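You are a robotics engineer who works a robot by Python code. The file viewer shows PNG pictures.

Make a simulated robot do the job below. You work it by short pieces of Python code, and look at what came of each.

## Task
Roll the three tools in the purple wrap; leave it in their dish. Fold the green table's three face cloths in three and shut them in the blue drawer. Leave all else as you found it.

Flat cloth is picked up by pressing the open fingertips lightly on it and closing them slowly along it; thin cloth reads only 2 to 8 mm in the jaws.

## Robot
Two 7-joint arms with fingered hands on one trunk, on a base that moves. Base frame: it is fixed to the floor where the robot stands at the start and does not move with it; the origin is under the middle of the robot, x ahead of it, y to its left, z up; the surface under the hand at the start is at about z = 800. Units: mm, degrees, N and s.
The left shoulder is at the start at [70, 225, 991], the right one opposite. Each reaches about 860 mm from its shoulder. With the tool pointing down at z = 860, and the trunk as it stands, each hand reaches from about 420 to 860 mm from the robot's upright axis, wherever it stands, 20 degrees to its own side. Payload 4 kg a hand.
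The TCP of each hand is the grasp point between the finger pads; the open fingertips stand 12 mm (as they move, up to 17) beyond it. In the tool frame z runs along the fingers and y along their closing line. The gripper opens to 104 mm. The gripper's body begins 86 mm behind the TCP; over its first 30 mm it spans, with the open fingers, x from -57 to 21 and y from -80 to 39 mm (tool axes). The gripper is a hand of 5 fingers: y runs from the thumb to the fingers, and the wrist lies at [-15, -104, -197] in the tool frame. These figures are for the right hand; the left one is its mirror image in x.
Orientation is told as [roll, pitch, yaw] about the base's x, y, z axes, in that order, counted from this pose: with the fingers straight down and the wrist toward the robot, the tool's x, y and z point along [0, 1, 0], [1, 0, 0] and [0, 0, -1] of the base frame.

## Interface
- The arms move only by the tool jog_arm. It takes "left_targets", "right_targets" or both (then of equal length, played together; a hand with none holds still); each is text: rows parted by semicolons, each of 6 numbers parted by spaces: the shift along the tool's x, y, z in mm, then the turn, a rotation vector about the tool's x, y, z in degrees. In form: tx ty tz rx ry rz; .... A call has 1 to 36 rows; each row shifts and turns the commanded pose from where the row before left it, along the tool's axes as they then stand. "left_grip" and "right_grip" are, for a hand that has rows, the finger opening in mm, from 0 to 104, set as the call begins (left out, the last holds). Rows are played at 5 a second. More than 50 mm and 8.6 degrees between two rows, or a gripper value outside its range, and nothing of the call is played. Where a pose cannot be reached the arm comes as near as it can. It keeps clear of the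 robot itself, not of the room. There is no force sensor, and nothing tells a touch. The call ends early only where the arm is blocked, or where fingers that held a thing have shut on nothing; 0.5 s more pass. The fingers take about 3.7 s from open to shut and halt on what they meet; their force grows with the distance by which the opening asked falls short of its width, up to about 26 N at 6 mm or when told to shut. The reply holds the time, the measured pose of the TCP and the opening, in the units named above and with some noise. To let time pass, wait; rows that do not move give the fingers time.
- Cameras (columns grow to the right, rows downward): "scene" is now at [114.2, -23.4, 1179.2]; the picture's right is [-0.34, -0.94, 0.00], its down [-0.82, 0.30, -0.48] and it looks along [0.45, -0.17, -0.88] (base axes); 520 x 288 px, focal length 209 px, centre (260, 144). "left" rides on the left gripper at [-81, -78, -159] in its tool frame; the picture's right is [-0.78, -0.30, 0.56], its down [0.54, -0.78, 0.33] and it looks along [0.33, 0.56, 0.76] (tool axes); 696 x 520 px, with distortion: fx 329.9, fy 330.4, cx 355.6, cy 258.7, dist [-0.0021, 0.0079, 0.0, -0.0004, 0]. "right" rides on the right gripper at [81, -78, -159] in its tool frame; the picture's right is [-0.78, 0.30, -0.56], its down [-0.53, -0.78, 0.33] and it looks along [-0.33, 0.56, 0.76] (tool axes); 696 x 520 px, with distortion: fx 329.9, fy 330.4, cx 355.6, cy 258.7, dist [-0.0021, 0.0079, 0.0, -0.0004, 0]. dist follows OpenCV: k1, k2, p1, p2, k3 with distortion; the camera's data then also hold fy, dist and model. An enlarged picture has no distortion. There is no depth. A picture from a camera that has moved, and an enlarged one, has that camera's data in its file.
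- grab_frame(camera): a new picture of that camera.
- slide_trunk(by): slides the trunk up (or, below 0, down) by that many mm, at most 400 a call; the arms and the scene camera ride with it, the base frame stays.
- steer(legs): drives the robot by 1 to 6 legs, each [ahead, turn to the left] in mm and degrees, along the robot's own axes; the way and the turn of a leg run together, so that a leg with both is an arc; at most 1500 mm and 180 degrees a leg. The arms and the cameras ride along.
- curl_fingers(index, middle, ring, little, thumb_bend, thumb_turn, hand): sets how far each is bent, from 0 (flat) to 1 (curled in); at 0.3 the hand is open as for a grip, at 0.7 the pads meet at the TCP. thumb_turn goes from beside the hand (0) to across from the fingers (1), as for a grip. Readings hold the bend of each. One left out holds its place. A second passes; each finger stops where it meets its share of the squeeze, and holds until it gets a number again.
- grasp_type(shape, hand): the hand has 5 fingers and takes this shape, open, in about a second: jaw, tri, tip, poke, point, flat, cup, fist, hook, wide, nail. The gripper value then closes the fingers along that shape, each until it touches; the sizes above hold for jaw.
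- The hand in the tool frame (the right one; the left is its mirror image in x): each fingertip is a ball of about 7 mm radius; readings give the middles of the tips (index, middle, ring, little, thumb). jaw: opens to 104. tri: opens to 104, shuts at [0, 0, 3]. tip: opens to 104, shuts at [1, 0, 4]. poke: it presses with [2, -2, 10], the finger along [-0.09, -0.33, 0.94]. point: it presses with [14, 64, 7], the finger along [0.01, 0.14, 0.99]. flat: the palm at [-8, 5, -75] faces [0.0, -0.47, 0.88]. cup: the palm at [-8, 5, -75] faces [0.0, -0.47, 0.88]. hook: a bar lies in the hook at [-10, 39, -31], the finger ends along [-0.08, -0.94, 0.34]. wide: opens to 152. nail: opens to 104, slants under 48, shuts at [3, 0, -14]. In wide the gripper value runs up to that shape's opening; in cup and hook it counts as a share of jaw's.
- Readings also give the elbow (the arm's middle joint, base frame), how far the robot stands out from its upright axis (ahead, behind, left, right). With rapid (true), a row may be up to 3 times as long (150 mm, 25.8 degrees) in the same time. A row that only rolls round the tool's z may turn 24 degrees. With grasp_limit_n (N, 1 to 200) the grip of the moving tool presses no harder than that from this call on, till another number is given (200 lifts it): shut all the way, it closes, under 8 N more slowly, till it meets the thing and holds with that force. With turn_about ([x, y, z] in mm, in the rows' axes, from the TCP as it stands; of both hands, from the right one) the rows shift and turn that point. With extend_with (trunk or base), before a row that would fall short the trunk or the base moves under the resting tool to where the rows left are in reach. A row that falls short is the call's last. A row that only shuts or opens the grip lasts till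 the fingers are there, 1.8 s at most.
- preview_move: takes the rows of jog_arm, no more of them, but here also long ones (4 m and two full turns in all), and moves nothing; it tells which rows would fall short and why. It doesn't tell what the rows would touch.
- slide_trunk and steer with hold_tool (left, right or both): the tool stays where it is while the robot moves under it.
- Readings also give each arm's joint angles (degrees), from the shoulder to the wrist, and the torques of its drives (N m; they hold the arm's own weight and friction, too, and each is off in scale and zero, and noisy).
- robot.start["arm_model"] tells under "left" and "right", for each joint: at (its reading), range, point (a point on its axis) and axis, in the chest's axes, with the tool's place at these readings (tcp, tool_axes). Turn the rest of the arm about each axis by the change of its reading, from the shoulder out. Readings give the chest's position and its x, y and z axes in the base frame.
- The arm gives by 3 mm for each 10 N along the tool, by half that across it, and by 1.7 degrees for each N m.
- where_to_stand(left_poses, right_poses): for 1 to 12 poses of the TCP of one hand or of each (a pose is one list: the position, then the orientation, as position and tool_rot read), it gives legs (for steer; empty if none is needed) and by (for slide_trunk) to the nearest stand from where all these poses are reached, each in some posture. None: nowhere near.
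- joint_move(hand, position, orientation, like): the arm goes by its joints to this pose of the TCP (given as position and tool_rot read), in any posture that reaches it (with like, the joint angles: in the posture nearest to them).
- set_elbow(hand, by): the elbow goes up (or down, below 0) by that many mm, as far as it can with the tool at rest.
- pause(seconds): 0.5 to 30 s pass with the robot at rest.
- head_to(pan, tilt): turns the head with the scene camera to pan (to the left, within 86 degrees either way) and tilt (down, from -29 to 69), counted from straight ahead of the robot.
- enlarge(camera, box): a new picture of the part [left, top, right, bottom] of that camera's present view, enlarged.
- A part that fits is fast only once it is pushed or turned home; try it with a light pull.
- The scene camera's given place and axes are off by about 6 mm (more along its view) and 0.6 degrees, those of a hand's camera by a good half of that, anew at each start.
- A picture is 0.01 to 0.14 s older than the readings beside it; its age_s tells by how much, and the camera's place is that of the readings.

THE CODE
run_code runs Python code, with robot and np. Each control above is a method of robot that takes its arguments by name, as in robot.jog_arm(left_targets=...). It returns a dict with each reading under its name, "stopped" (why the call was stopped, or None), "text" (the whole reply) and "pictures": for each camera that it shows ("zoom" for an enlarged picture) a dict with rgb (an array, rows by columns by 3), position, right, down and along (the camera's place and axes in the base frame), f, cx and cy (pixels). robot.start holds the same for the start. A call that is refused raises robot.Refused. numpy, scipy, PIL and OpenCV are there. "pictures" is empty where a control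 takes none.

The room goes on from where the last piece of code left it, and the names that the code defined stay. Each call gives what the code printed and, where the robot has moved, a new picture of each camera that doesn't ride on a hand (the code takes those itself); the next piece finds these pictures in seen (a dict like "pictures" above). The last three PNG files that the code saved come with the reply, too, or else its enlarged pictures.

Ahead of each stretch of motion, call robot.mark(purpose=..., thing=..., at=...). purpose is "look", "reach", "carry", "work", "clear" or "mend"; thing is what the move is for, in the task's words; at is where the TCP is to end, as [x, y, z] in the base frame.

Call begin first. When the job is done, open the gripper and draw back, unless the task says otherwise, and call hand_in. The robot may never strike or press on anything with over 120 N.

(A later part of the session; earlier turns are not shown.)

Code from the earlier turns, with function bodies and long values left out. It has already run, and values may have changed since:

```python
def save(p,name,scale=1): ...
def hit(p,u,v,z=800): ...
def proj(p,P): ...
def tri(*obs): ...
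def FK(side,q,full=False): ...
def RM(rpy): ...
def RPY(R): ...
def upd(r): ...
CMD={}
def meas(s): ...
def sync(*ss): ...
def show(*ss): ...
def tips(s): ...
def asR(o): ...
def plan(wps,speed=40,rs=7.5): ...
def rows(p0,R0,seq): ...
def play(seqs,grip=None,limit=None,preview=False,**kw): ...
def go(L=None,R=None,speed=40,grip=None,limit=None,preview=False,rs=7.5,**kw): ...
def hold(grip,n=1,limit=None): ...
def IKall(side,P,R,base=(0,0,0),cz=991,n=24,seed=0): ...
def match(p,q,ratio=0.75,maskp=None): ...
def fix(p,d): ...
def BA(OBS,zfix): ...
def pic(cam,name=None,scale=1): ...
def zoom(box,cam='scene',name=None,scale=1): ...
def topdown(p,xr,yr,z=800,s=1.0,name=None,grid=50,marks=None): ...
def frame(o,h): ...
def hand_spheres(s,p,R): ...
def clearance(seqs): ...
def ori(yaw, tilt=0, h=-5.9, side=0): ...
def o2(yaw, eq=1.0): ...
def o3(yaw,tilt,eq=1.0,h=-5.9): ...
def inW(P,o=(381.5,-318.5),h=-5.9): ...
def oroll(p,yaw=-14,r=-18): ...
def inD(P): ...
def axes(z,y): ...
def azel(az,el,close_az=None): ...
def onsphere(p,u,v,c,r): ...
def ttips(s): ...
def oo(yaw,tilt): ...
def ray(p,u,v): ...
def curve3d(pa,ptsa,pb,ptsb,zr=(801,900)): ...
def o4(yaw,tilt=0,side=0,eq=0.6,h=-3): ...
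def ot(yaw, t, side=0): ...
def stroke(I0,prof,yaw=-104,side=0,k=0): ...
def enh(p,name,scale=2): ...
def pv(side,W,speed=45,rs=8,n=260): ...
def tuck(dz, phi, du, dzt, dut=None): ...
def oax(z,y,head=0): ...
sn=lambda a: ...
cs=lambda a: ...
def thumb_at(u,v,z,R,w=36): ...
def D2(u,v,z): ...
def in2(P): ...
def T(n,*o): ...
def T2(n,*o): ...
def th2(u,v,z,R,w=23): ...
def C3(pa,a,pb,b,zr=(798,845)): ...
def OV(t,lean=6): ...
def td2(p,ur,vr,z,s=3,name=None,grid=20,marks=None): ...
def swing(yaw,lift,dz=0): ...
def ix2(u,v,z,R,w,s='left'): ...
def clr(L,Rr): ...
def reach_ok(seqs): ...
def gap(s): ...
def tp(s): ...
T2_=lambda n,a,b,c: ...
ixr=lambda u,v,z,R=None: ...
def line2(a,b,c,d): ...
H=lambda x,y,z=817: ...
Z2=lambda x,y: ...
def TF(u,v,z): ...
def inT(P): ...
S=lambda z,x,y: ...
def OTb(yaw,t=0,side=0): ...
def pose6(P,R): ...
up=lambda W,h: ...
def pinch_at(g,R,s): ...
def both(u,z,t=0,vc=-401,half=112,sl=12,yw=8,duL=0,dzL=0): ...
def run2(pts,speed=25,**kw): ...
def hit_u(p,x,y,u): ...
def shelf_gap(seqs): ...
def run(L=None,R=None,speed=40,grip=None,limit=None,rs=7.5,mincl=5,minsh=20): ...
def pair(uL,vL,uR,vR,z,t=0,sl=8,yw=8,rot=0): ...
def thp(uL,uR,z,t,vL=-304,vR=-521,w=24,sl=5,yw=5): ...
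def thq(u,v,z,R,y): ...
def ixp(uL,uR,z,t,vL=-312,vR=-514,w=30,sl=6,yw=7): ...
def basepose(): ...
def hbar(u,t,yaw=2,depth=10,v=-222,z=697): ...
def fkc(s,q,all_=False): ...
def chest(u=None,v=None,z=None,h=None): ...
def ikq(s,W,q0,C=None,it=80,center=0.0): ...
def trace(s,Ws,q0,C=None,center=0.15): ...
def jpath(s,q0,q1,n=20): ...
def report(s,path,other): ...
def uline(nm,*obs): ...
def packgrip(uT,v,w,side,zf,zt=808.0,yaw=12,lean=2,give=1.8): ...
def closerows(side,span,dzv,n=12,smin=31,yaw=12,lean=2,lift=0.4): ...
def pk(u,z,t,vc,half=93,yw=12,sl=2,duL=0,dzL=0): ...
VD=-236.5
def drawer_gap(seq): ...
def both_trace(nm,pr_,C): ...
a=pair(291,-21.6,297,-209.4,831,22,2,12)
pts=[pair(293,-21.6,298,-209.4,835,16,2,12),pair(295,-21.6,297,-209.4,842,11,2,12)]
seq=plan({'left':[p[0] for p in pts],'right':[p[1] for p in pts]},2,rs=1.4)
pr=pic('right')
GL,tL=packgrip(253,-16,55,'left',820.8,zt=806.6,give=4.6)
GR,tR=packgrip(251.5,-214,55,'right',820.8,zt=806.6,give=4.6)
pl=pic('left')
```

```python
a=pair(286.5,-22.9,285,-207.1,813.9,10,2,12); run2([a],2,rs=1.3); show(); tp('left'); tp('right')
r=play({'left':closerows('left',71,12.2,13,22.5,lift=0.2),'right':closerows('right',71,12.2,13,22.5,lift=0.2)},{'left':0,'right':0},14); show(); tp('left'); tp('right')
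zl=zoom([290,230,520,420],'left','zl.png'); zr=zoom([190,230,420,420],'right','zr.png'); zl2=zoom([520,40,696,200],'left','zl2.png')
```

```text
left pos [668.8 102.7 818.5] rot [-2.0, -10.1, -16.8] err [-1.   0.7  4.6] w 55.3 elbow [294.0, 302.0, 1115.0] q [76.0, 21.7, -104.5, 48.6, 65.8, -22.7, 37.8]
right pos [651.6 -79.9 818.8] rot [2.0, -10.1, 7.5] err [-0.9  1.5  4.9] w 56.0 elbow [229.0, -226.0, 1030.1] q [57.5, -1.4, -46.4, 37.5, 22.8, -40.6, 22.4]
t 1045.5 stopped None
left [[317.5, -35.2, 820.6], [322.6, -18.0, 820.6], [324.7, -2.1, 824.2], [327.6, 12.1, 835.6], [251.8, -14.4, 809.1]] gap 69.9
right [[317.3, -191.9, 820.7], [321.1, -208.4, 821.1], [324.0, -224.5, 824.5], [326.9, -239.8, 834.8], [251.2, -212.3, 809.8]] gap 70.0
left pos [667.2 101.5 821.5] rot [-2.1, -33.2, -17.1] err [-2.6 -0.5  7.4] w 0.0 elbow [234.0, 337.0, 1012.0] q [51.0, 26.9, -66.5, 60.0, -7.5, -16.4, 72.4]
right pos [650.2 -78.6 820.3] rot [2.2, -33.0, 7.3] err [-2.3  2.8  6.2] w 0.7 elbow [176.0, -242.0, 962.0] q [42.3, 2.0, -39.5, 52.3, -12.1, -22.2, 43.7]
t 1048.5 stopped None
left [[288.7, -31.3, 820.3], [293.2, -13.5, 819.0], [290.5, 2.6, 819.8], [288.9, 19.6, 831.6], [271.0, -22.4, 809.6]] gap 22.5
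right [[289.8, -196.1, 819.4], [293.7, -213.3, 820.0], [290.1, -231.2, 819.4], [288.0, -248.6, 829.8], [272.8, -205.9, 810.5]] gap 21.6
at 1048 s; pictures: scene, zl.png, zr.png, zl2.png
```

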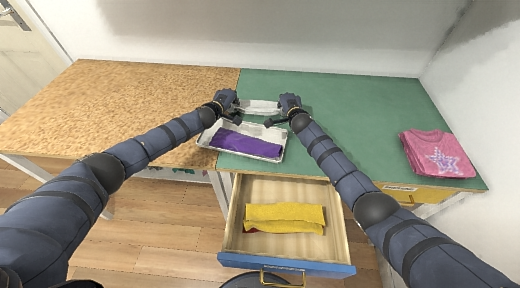

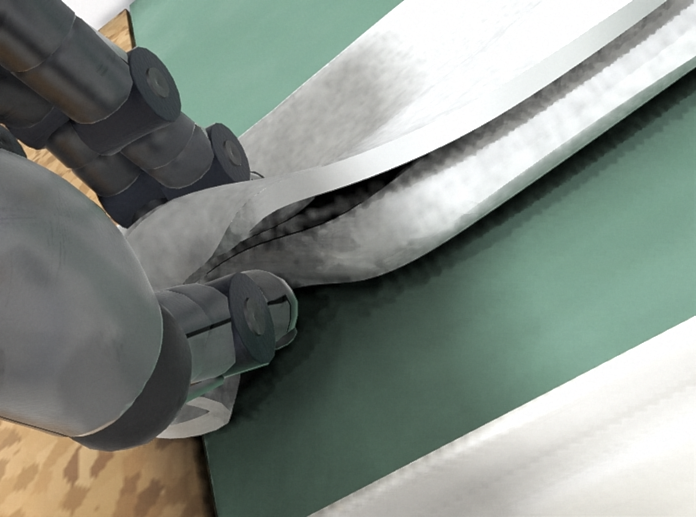

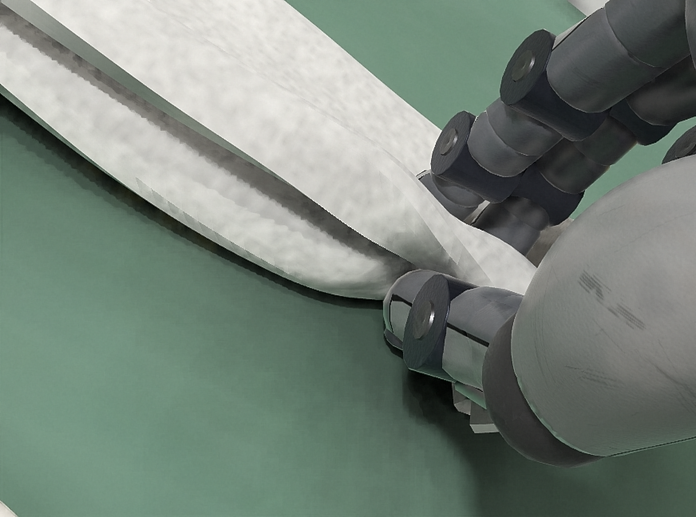

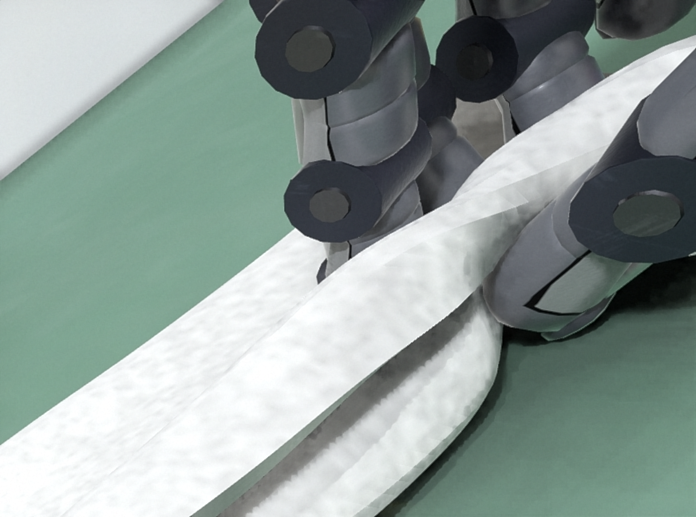

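```python
robot.mark(purpose='carry',thing='white face cloth',at=[float(x) for x in D2(-115,-330,720)])
print(run([up(CMD['left'],26)],[up(CMD['right'],26)],8)); tp('left'); tp('right')
zl=zoom([290,230,520,420],'left','zl.png'); zr=zoom([190,230,420,420],'right','zr.png'); zl2=zoom([520,40,696,200],'left','zl2.png')
```

```text
True
left [[289.4, -28.2, 840.6], [292.3, -14.8, 838.6], [291.1, 3.0, 840.4], [289.7, 19.8, 852.2], [272.2, -22.4, 828.7]] gap 21.7
right [[290.7, -196.4, 841.3], [294.6, -213.5, 841.9], [290.0, -231.4, 840.3], [288.9, -248.8, 851.8], [273.7, -206.2, 832.6]] gap 21.5
at 1050 s; pictures: scene, zl.png, zr.png, zl2.png
```

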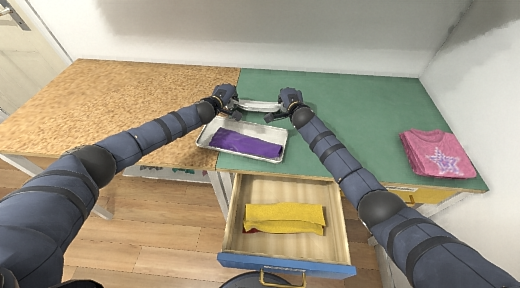

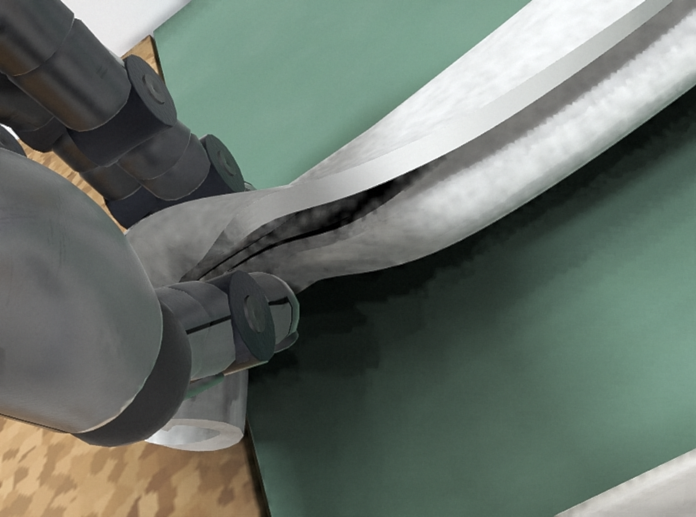

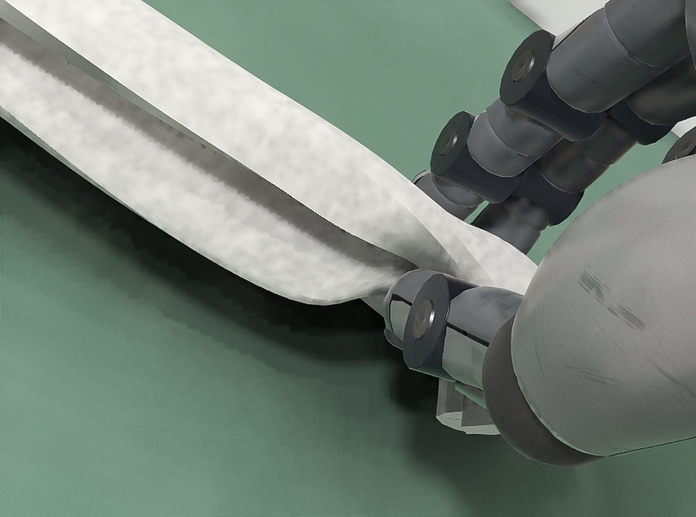

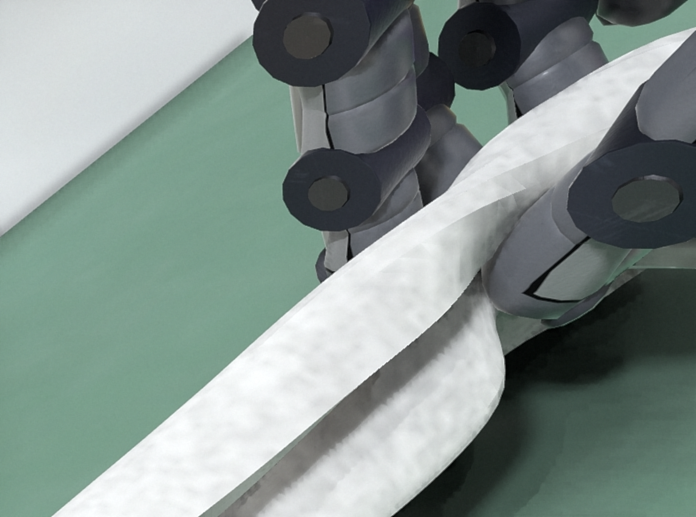

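```python
pts=[pk(284,880,30,-115,92.5),pk(262,925,24,-120,92.5)]
print(run2(pts,[14,20])); tp('left'); tp('right')
pl=pic('left','l.png',1); pr=pic('right','r.png',1); zs=zoom([205,70,315,135],'scene','zs.png',2)
```

```text
True
left [[263.7, -33.1, 924.3], [266.2, -20.1, 922.9], [266.4, -2.4, 925.1], [266.7, 14.1, 937.5], [245.7, -26.5, 916.6]] gap 20.7
right [[266.5, -201.8, 925.0], [269.3, -218.5, 924.7], [265.7, -236.9, 925.3], [266.3, -253.9, 937.4], [248.4, -211.8, 919.1]] gap 21.5
at 1052 s; pictures: scene, l.png, r.png, zs.png
```

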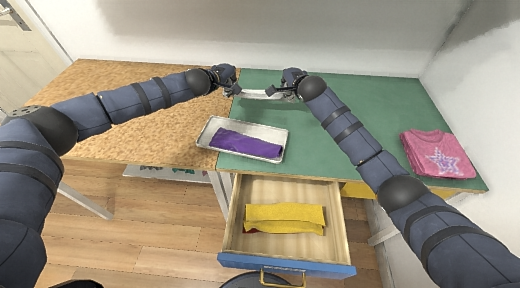

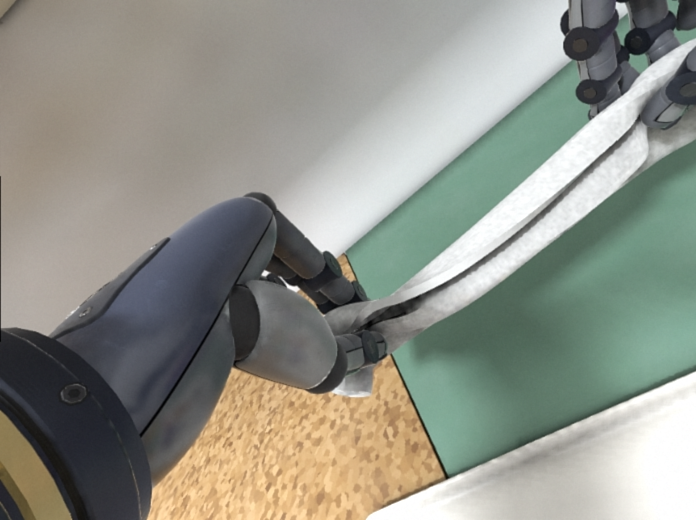

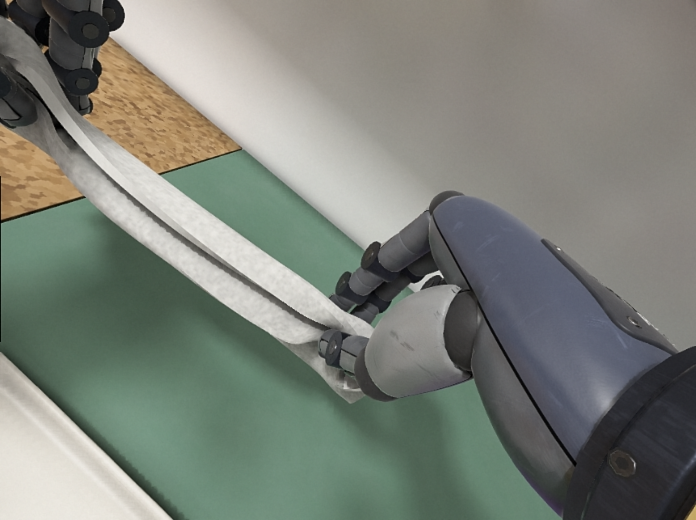

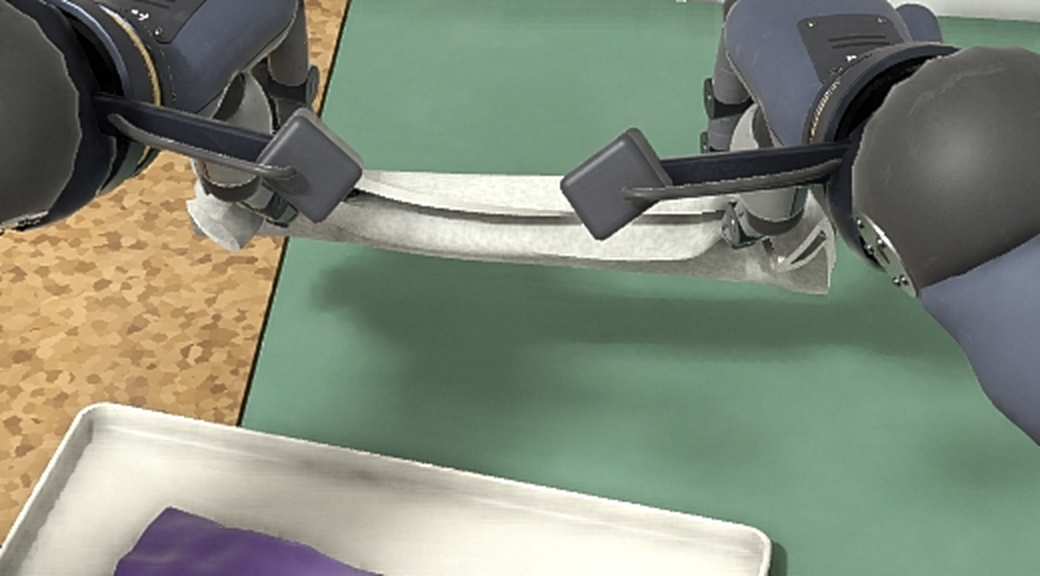

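```python
pts=[pk(120,922,18,-170,92.5),pk(10,908,14,-215,92.5),pk(-52,865,14,-232,92.5),pk(-70,815,15,VD,92.5),pk(-72,775,15,VD,92.5)]
lay=[pk(-76,756,14,VD,92.5),pk(-90,738,12,VD,92.5),pk(-105,725,10,VD,92.5),pk(-119,717,9,VD,92.5)]
seq=plan({'left':[p[0] for p in pts+lay],'right':[p[1] for p in pts+lay]},25); print(min(clearance(seq)),drawer_gap(seq))
if reach_ok(seq):
    print(run2(pts,[30,30,26,22,15])); show(); tp('left'); tp('right')
    pl=pic('left','l.png',1); pr=pic('right','r.png',1); zs=zoom([235,180,345,241],'scene','zs.png',2)
```

```text
16 [(21, 0, 'left', 771, 32), (21, 0, 'right', 771, 32), (25, 0, 'left', 748, 32), (25, 0, 'right', 748, 32)]
True
left pos [300.8  11.7 776.9] rot [-2.3, -15.0, -17.2] err [-1.4 -0.3  1.9] w 0.0 elbow [204.0, 380.0, 1004.0] q [47.9, 34.9, -102.1, 122.0, -12.2, -77.1, 94.5]
right pos [ 285.4 -170.   776.8] rot [2.3, -15.0, 7.3] err [-1.   2.3  1.8] w 0.5 elbow [-74.0, -439.0, 947.0] q [-2.8, 43.6, -42.9, 126.9, -10.1, -53.8, 54.5]
t 1055.7 stopped None
left [[-72.1, -148.4, 774.0], [-68.1, -135.7, 772.3], [-67.4, -118.1, 775.0], [-65.1, -102.0, 787.7], [-91.1, -142.4, 768.6]] gap 20.6
right [[-66.5, -318.6, 773.2], [-63.7, -335.2, 772.9], [-67.1, -353.6, 774.6], [-64.6, -370.2, 787.0], [-85.3, -328.9, 770.5]] gap 21.6
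at 1056 s; pictures: scene, l.png, r.png, zs.png
```

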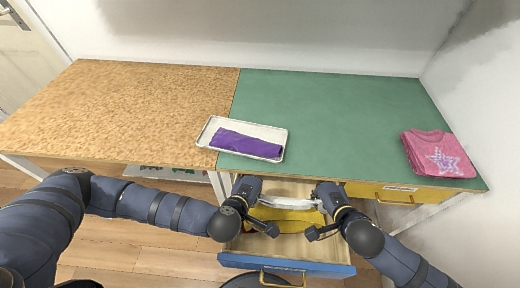

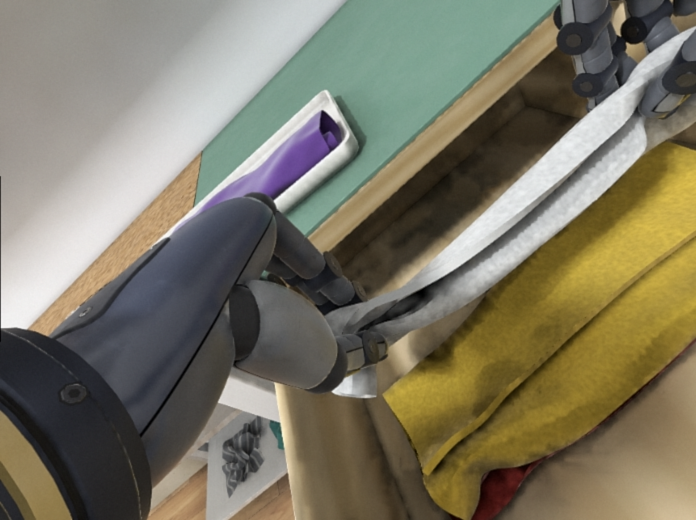

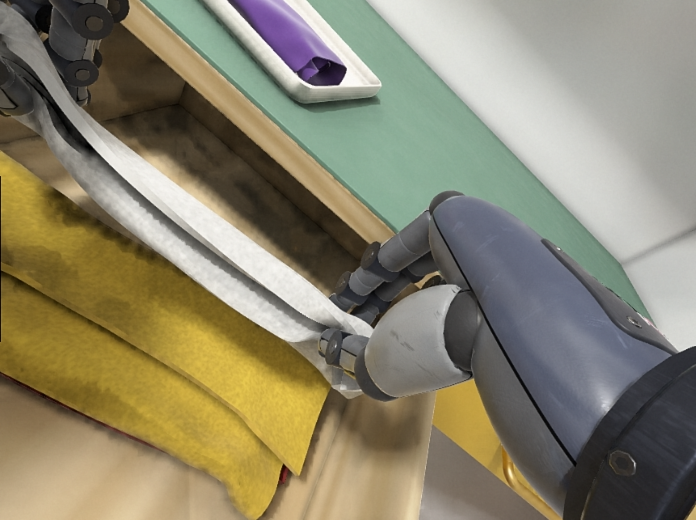

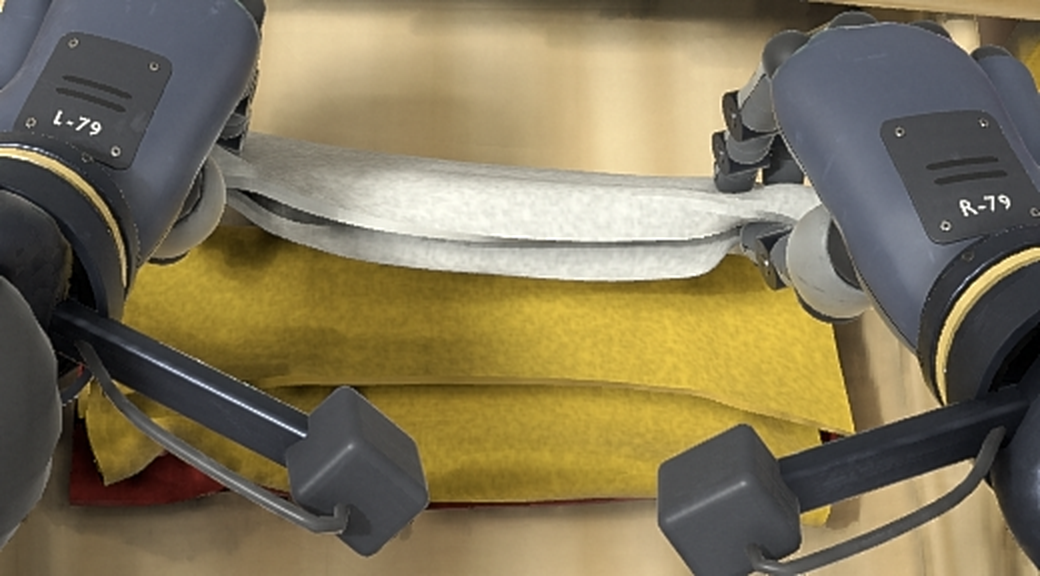

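```python
lay=[pk(-79,760,15,VD,92.5,duL=-6),pk(-89,742,14,VD,92.5,duL=-7),pk(-102,727,13,VD,92.5,duL=-8),pk(-113,717,12,VD,92.5,duL=-8)]
seq=plan({'left':[p[0] for p in lay],'right':[p[1] for p in lay]},12); print(min(clearance(seq)),drawer_gap(seq))
print(run2(lay,11)); show(); tp('left'); tp('right')
pl=pic('left','l.png',1); pr=pic('right','r.png',1); zs=zoom([235,185,345,246],'scene','zs.png',2)
```

```text
19 [(23, 0, 'right', 767, 32), (26, 0, 'right', 758, 32), (27, 0, 'left', 767, 32), (28, 3, 'left', 717, 42)]
True
left pos [252.9  15.7 719. ] rot [-2.2, -12.4, -17.0] err [-0.5 -0.5  2. ] w 0.0 elbow [180.0, 372.0, 974.0] q [40.6, 33.0, -106.3, 117.3, -19.3, -77.0, 98.8]
right pos [ 245.  -166.2  719.4] rot [2.1, -12.6, 7.3] err [-0.5  2.6  2.4] w 0.5 elbow [-108.0, -427.0, 941.1] q [-10.6, 41.5, -43.7, 121.6, -18.7, -48.0, 57.8]
t 1057.7 stopped None
left [[-120.3, -148.4, 716.0], [-116.4, -135.7, 714.3], [-115.7, -118.2, 717.1], [-112.8, -102.2, 729.9], [-139.5, -142.5, 711.5]] gap 20.6
right [[-107.2, -318.3, 715.4], [-104.5, -335.0, 715.2], [-107.8, -353.3, 717.3], [-104.8, -369.8, 729.7], [-126.1, -328.6, 713.6]] gap 21.6
at 1058 s; pictures: scene, l.png, r.png, zs.png
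```

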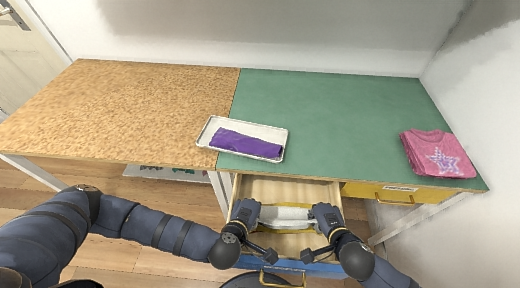

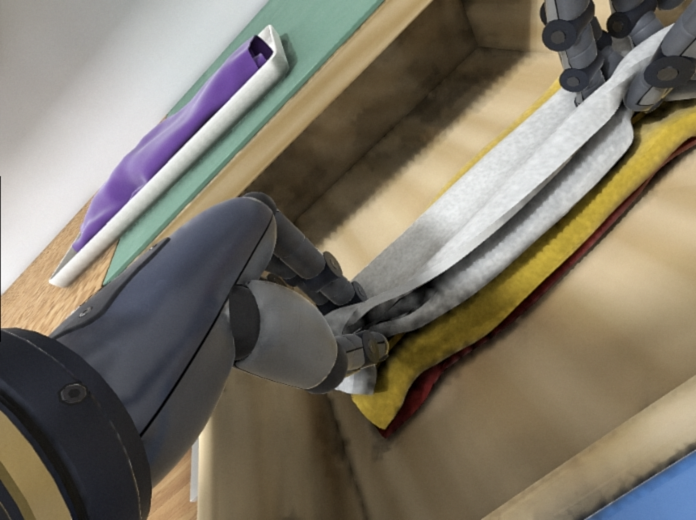

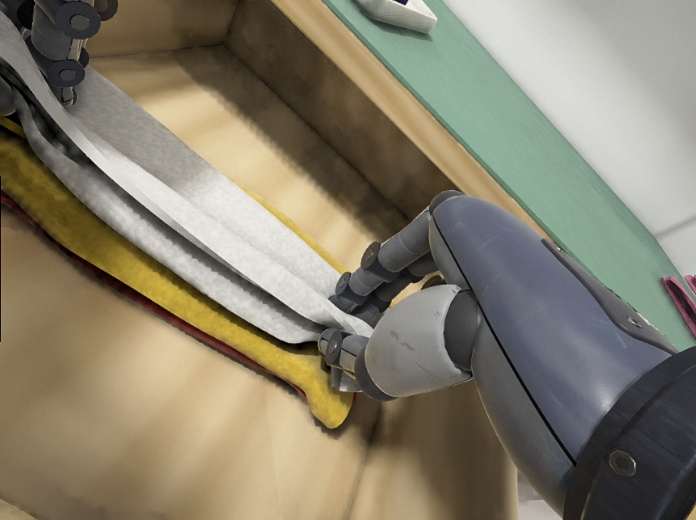

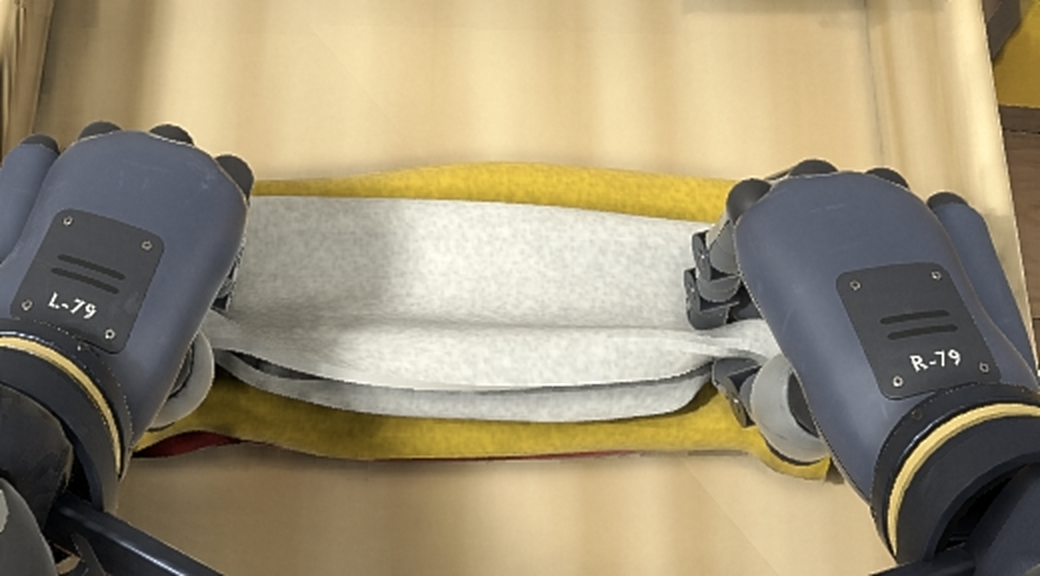

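```python
robot.mark(purpose='clear',thing='white face cloth',at=[float(x) for x in D2(-110,-345,850)])
pts=[pk(-115,719,7,VD,92.5,duL=-8),pk(-123,725,2,VD,93.5,duL=-8)]
seq=plan({'left':[p[0] for p in pts],'right':[p[1] for p in pts]},1.6,rs=1.3); print(len(seq['left']),drawer_gap(seq),min(clearance(seq))); play(seq,{'left':50,'right':50})
pts=[pk(-123,755,2,VD,94,duL=-8),pk(-112,830,4,VD,112,duL=-4)]
print(run2(pts,[14,26])); show()
pl=pic('left','l.png',1); pr=pic('right','r.png',1); zs=zoom([235,185,345,246],'scene','zs.png',2)
```

```text
11 [(30, 1, 'left', 717, 42), (30, 2, 'right', 717, 42), (31, 1, 'left', 717, 32), (31, 1, 'left', 717, 38)] 10
True
left pos [258.8  36.9 831.6] rot [-1.9, -4.0, -16.9] err [-1.2  1.7  1.6] w 49.9 elbow [213.0, 396.0, 1031.0] q [52.7, 38.6, -97.2, 135.8, 7.1, -87.0, 88.7]
right pos [ 243.3 -188.7  831. ] rot [1.8, -4.0, 7.2] err [-1.5 -0.4  1. ] w 50.0 elbow [-58.0, -469.0, 976.0] q [1.4, 50.2, -39.4, 140.1, 8.8, -72.0, 50.2]
t 1062.5 stopped None
at 1063 s; pictures: scene, l.png, r.png, zs.png
```

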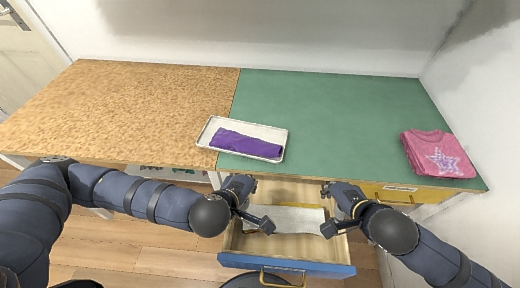

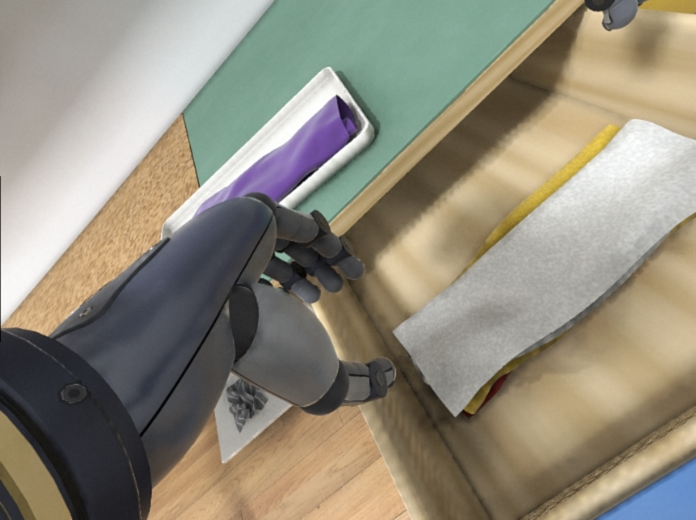

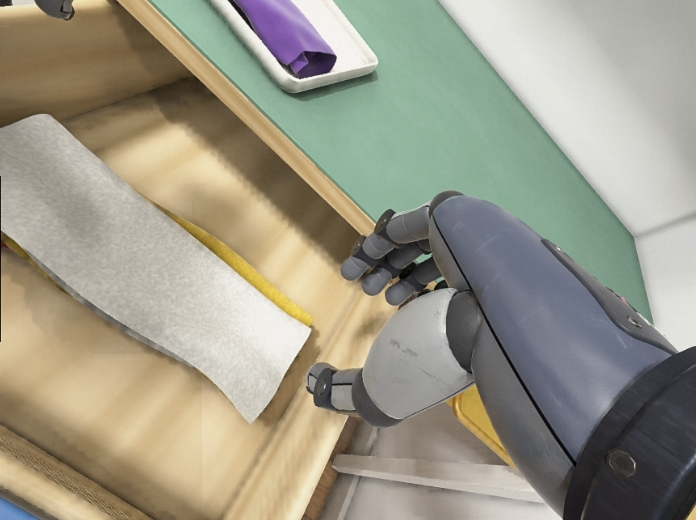

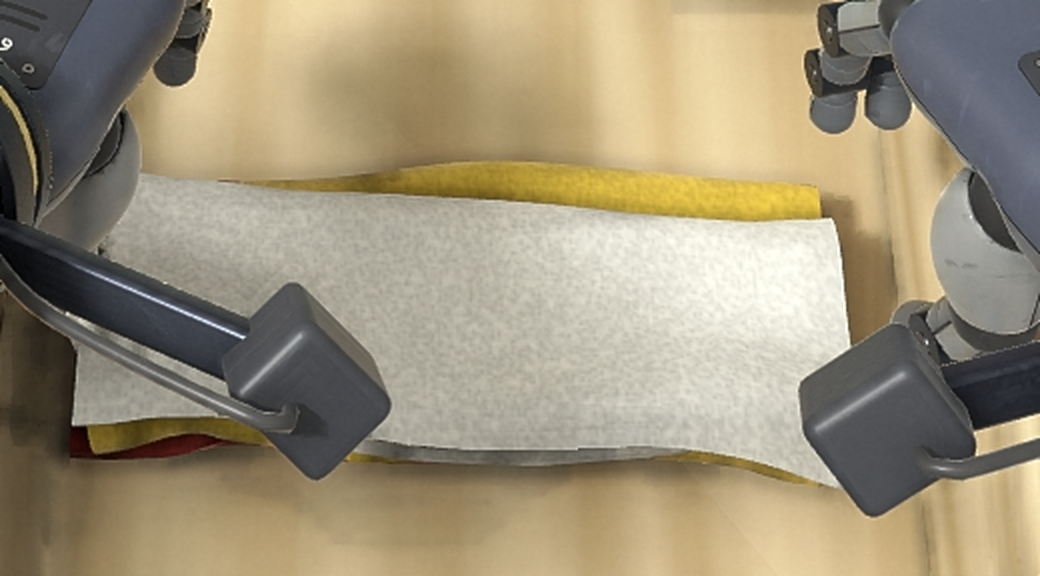

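```python
T('FL',(pl,393,331),(pr,47,113)); T('NL',(pl,456,416),S(zs,73,424)); T('FR',(pl,633,119),(pr,311,329),S(zs,833,218)); T('NR',(pr,250,422),S(zs,838,487))
td2(pl,(-190,-20),(-400,-80),706,2.8,'tl.png')
```

```text
FL [301.7  53.4 714.9] [0.1, 0.1] [ -76.  -102.8  714.9]
NL [214.7  56.  711.2] [0.4, 0.4] [-162.9 -107.7  711.2]
FR [ 285.5 -208.3  714.7] [0.6, 0.5, 0.9] [ -69.8 -365.   714.7]
NR [ 199.9 -201.4  700.4] [3.2, 3.2] [-155.6 -365.4  700.4]
at 1063 s; pictures: tl.png
```

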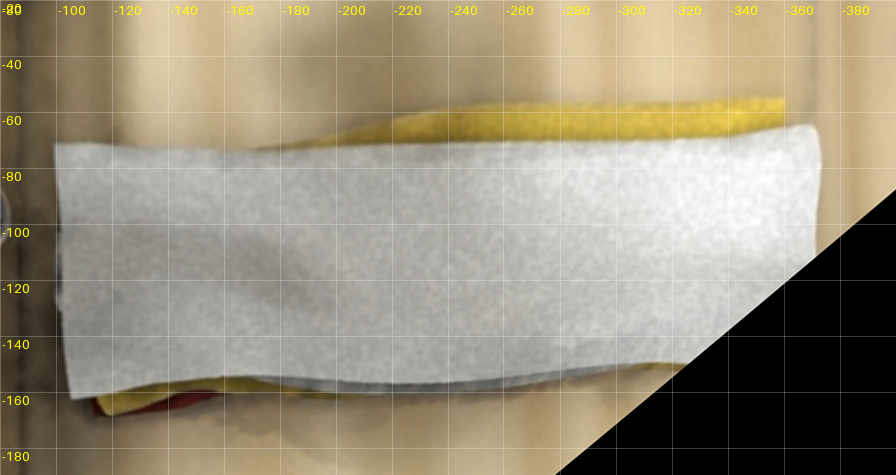

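```python
robot.mark(purpose='reach',thing='blue drawer',at=[float(x) for x in D2(-285,-345,688)])
r=upd(robot.steer(legs=[[-170,0]])); print(r['stopped']); sync(); print(basepose()); tp('left'); tp('right')
PU=lambda u,t=42,z=688:(D2(u,-348,z),OTb(6,t,1))
Rw=[(D2(-308,-352,800),OTb(10,8,2)),(D2(-308,-350,735),OTb(8,25,1)),PU(-292,40)]
seq=plan({'right':Rw+[PU(-150,44),PU(2,46)]},25); print(min(clearance(seq)),reach_ok(seq))
ps=pic('scene','s.png',2)
```

```text
None
(array([-645.2, -183. , 1196.8]), -0.0)
left [[-252.8, -133.8, 829.9], [-249.4, -118.2, 829.4], [-245.3, -100.7, 833.5], [-242.0, -86.5, 844.3], [-316.4, -114.8, 826.3]] gap 66.4
right [[-248.6, -334.4, 829.7], [-244.9, -351.5, 828.8], [-240.9, -367.2, 831.0], [-237.7, -381.8, 842.8], [-311.8, -353.8, 825.1]] gap 66.2
57 True
at 1065 s; pictures: scene, s.png
```

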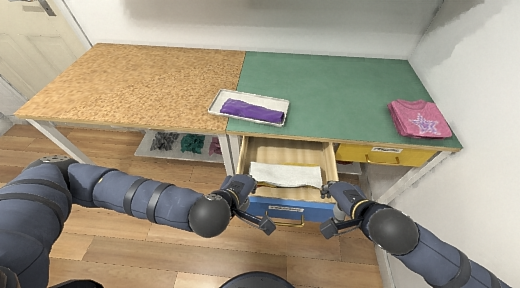

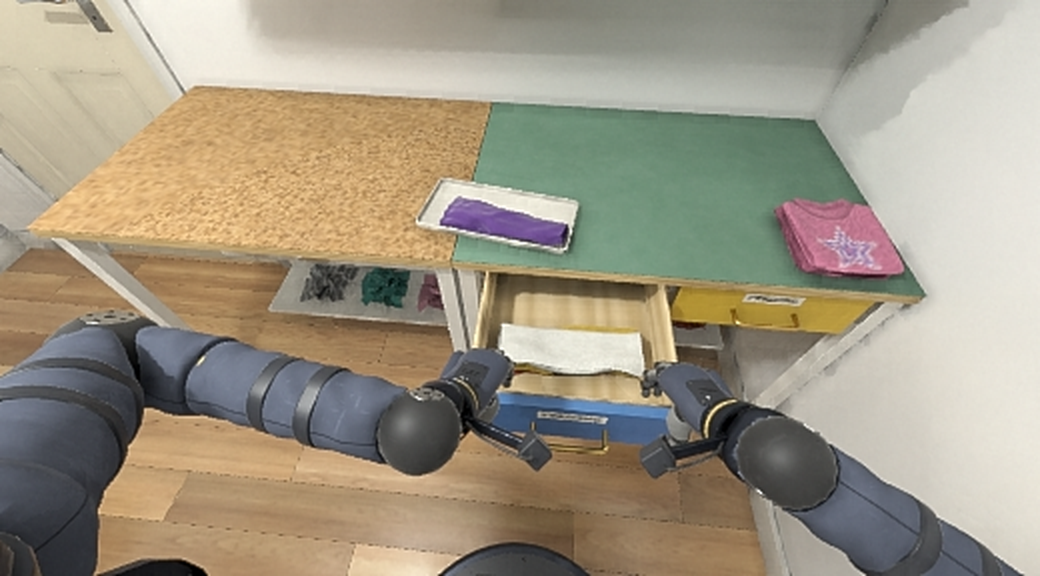

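```python
zs=zoom([240,150,335,203],'scene','zs.png',2)
Rw=[(D2(-316,-352,802),OTb(10,8,2)),(D2(-316,-350,738),OTb(8,25,1)),PU(-290,40)]
print(run(None,Rw,[11,15,16],grip={'right':0},limit=26)); show('right'); tp('right')
pr=pic('right','r.png',1)
```

```text
True
right pos [  66.3 -172.3  688. ] rot [0.8, -40.0, 1.2] err [-1.2  0.2  0. ] w 0.0 elbow [-349.0, -360.0, 932.0] q [-26.1, 31.5, -37.3, 102.2, -98.1, -37.4, 118.9]
t 1067.7 stopped None
right [[-285.0, -341.0, 688.9], [-286.6, -358.3, 685.7], [-284.2, -375.5, 689.6], [-290.1, -389.8, 699.9], [-293.0, -348.3, 683.3]] gap 12.2
at 1068 s; pictures: scene, zs.png, r.png
```

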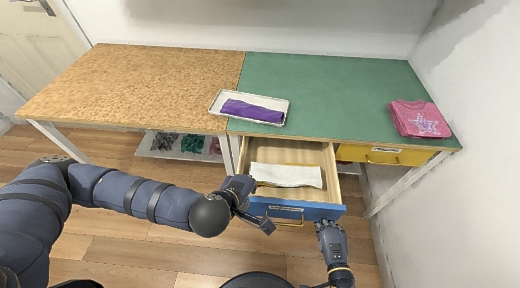

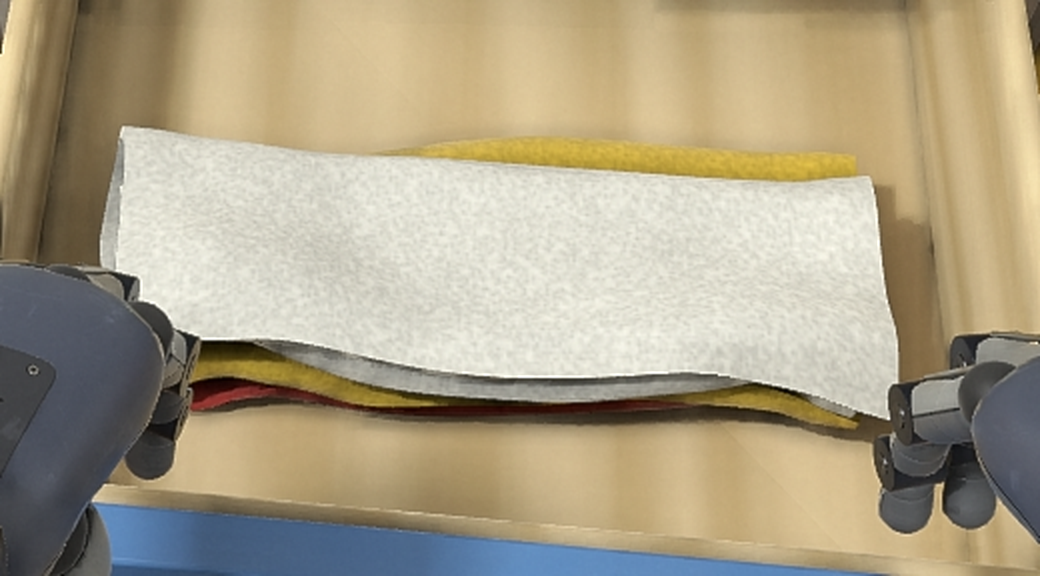

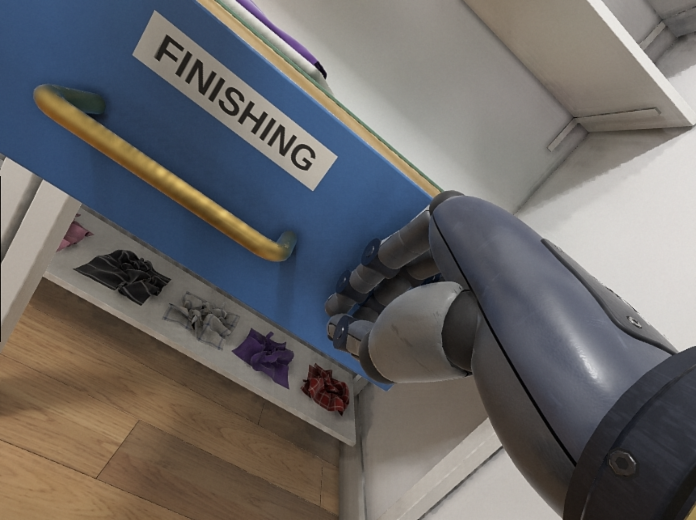

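```python
import inspect
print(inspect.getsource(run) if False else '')
r=robot.grab_frame(camera='scene')
print(r['text'][:1500])
print(PU(-290,40), PU(-150,44), PU(-20,46))
pic('scene','s.png',2); pic('right','r.png',1); pic('left','l.png',1)
```

```text
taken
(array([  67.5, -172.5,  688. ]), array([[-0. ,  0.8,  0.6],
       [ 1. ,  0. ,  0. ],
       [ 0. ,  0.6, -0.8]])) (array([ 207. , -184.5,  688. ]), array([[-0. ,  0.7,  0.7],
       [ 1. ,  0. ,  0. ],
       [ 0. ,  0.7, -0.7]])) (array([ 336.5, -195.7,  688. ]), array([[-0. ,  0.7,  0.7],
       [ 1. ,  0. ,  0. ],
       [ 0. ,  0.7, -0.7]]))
at 1068 s; pictures: s.png, r.png, l.png
```

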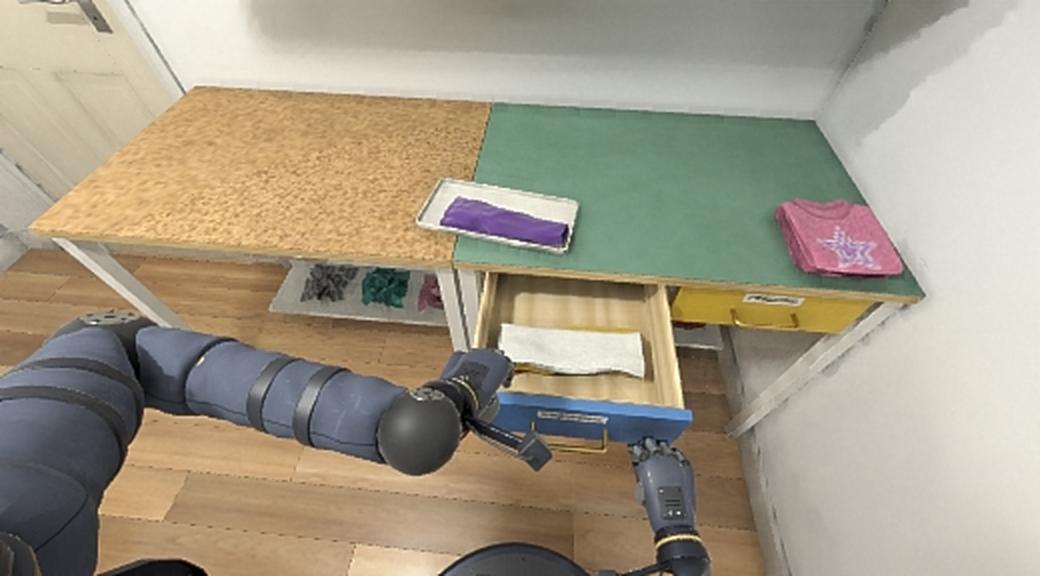

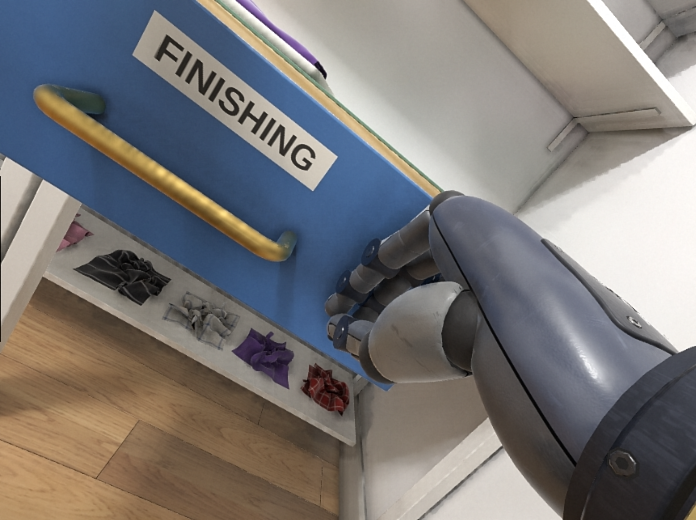

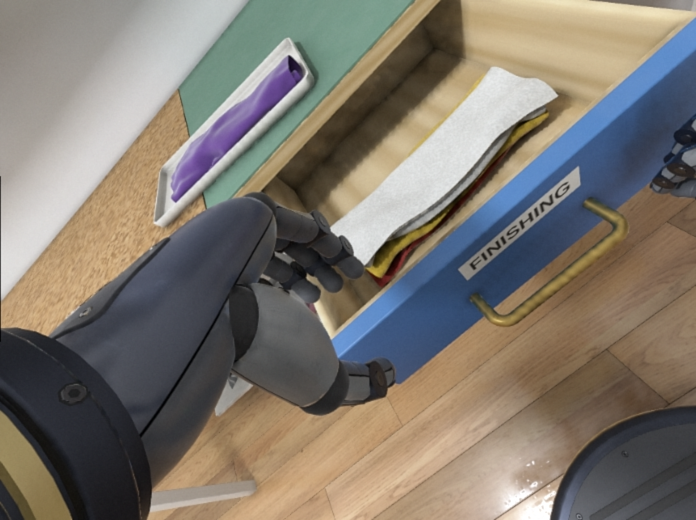

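```python
robot.mark(purpose='work',thing='blue drawer',at=[float(x) for x in PU(2,46)[0]])
r=run(None,[PU(-150,44),PU(-20,46)],15)
show()
print(in2(tp('right')) if True else '')
pic('right','r.png',1)
```

```text
left pos [ 91.9  53.1 831.6] rot [-1.9, -4.0, -16.7] err [-1.1  0.4  0.5] w 49.9 elbow [45.0, 412.0, 1031.0] q [52.7, 38.6, -97.2, 135.7, 7.0, -86.9, 88.7]
right pos [ 332.4 -193.8  687.4] rot [0.8, -45.8, 1.5] err [-4.1  1.9 -0.6] w 0.0 elbow [-137.0, -315.0, 896.0] q [14.9, 19.9, -42.3, 64.3, -101.0, -26.7, 134.7]
t 1071.8 stopped None
right [[-18.2, -339.7, 689.0], [-23.0, -358.1, 683.9], [-19.4, -372.0, 688.5], [-24.2, -388.6, 698.9], [-27.1, -344.7, 682.1]] gap 12.4
Traceback (most recent call last):
  File "code553", line 4, in <module>
    print(in2(tp('right')) if True else '')
          ~~~^^^^^^^^^^^^^
  File "code247", line 5, in in2
    d=np.array(P[:2])-C2; return np.array([d[0]*cs(H2)+d[1]*sn(H2),-d[0]*sn(H2)+d[1]*cs(H2),P[2]])
               ~^^^^
TypeError: 'NoneType' object is not subscriptable
at 1072 s; pictures: scene
```

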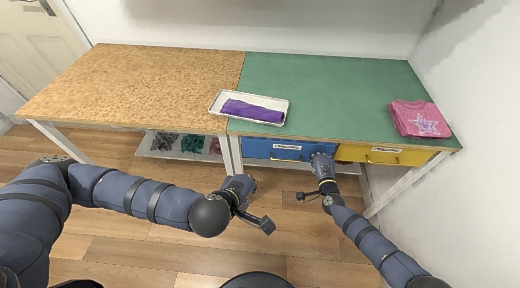

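```python
r=run(None,[PU(3,46)],5)
show(); tp('right')
pic('right','r.png',1); pic('left','l.png',1)
```

```text
left pos [ 91.6  53.1 831.7] rot [-1.9, -4.1, -16.7] err [-1.4  0.4  0.6] w 49.9 elbow [45.0, 412.0, 1031.0] q [52.7, 38.6, -97.2, 135.7, 7.0, -86.9, 88.7]
right pos [ 354.9 -195.7  687.4] rot [0.8, -45.9, 1.4] err [-4.6  1.9 -0.6] w 0.0 elbow [-113.0, -309.0, 902.0] q [19.2, 18.5, -44.3, 58.7, -102.5, -26.7, 138.6]
t 1073.1 stopped None
right [[4.3, -339.6, 689.1], [-0.4, -358.1, 683.9], [3.1, -371.9, 688.5], [-1.7, -388.6, 698.9], [-4.6, -344.7, 682.1]] gap 12.4
at 1073 s; pictures: scene, r.png, l.png
```

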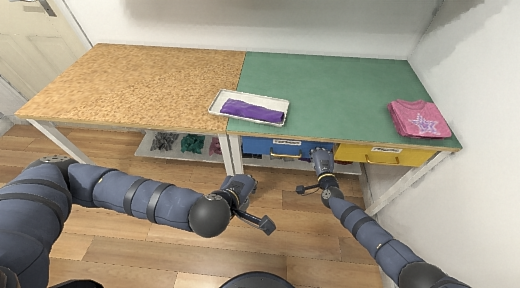

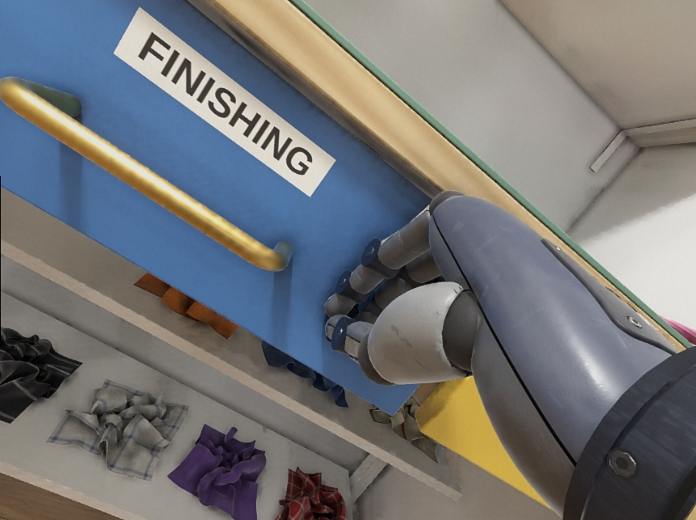

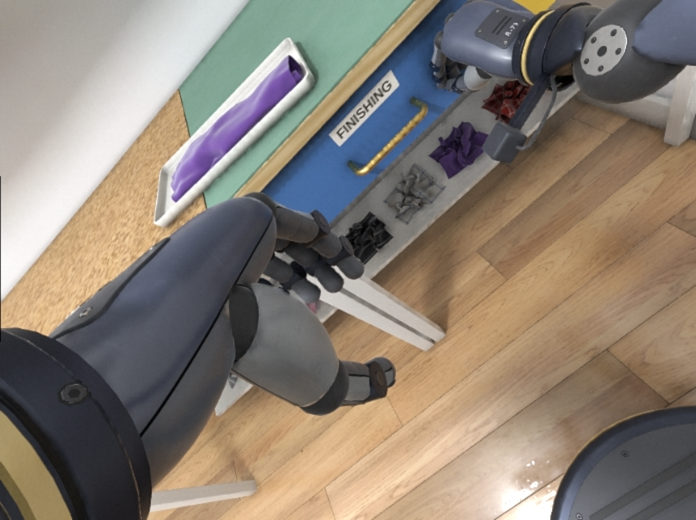

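```python
r=run(None,[PU(9,46)],3)
show(); tp('right')
pic('right','r.png',1)
```

```text
OFF right [-7.9  2.2  0.1] time_s: 1073.7
left_position: [90.4, 53.1, 832.3]
left_tool_rot: [-1.9, -4.1, -16.7]
left_gripper_width: 49.9
left_shape: jaw
left_bend: [0.51, 0.5, 0.51, 0.51, 0.51, 1.0]
left_fingertips: [[-5.6, 32.
left pos [ 90.4  53.1 832.3] rot [-1.9, -4.1, -16.7] err [-2.6  0.4  1.2] w 49.9 elbow [45.0, 412.0, 1031.0] q [52.7, 38.6, -97.2, 135.7, 7.0, -86.9, 88.7]
right pos [ 357.5 -195.9  688.1] rot [0.7, -46.0, 1.4] err [-7.9  2.2  0.1] w 0.0 elbow [-109.0, -308.0, 903.0] q [20.0, 18.2, -44.7, 57.6, -102.8, -26.8, 139.2]
t 1073.7 stopped None
right [[6.2, -340.1, 689.2], [0.6, -357.2, 685.2], [2.6, -372.7, 689.2], [0.9, -388.5, 699.7], [-1.8, -345.6, 682.5]] gap 11.8
at 1074 s; pictures: scene, r.png
```

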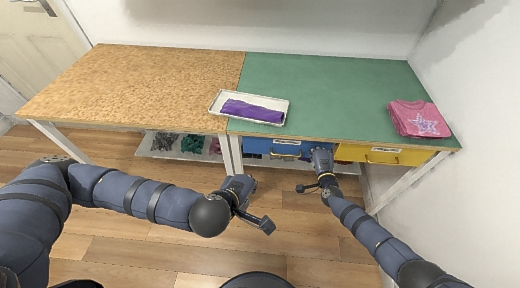

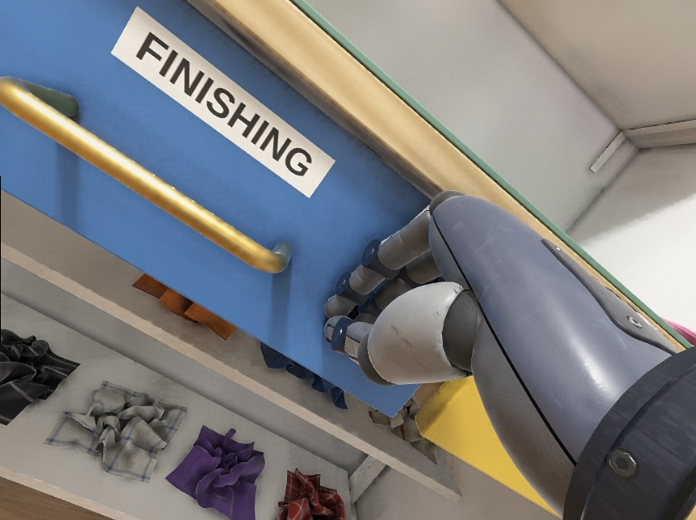

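```python
robot.mark(purpose='clear',thing='blue drawer',at=[float(x) for x in PU(-190,42,720)[0]])
r=run(None,[PU(-50,46)],15)
try:
    r=run(None,[PU(-190,42,720)],25,{'right':70})
except Exception as e:
    print('ERR',repr(e))
show()
pic('scene','s.png',2); pic('right','r.png',1); pic('left','l.png',1)
```

```text
left pos [ 92.2  52.9 831.4] rot [-1.9, -4.0, -16.7] err [-0.8  0.2  0.3] w 49.9 elbow [45.0, 412.0, 1031.0] q [52.8, 38.6, -97.1, 135.8, 7.1, -86.9, 88.7]
right pos [ 166.3 -180.6  721.3] rot [0.8, -42.3, 1.2] err [-0.9  0.5  1.3] w 68.8 elbow [-298.0, -344.0, 905.0] q [-15.4, 27.3, -31.9, 100.9, -84.7, -28.0, 106.4]
t 1076.5 stopped None
at 1076 s; pictures: scene, s.png, r.png, l.png
```

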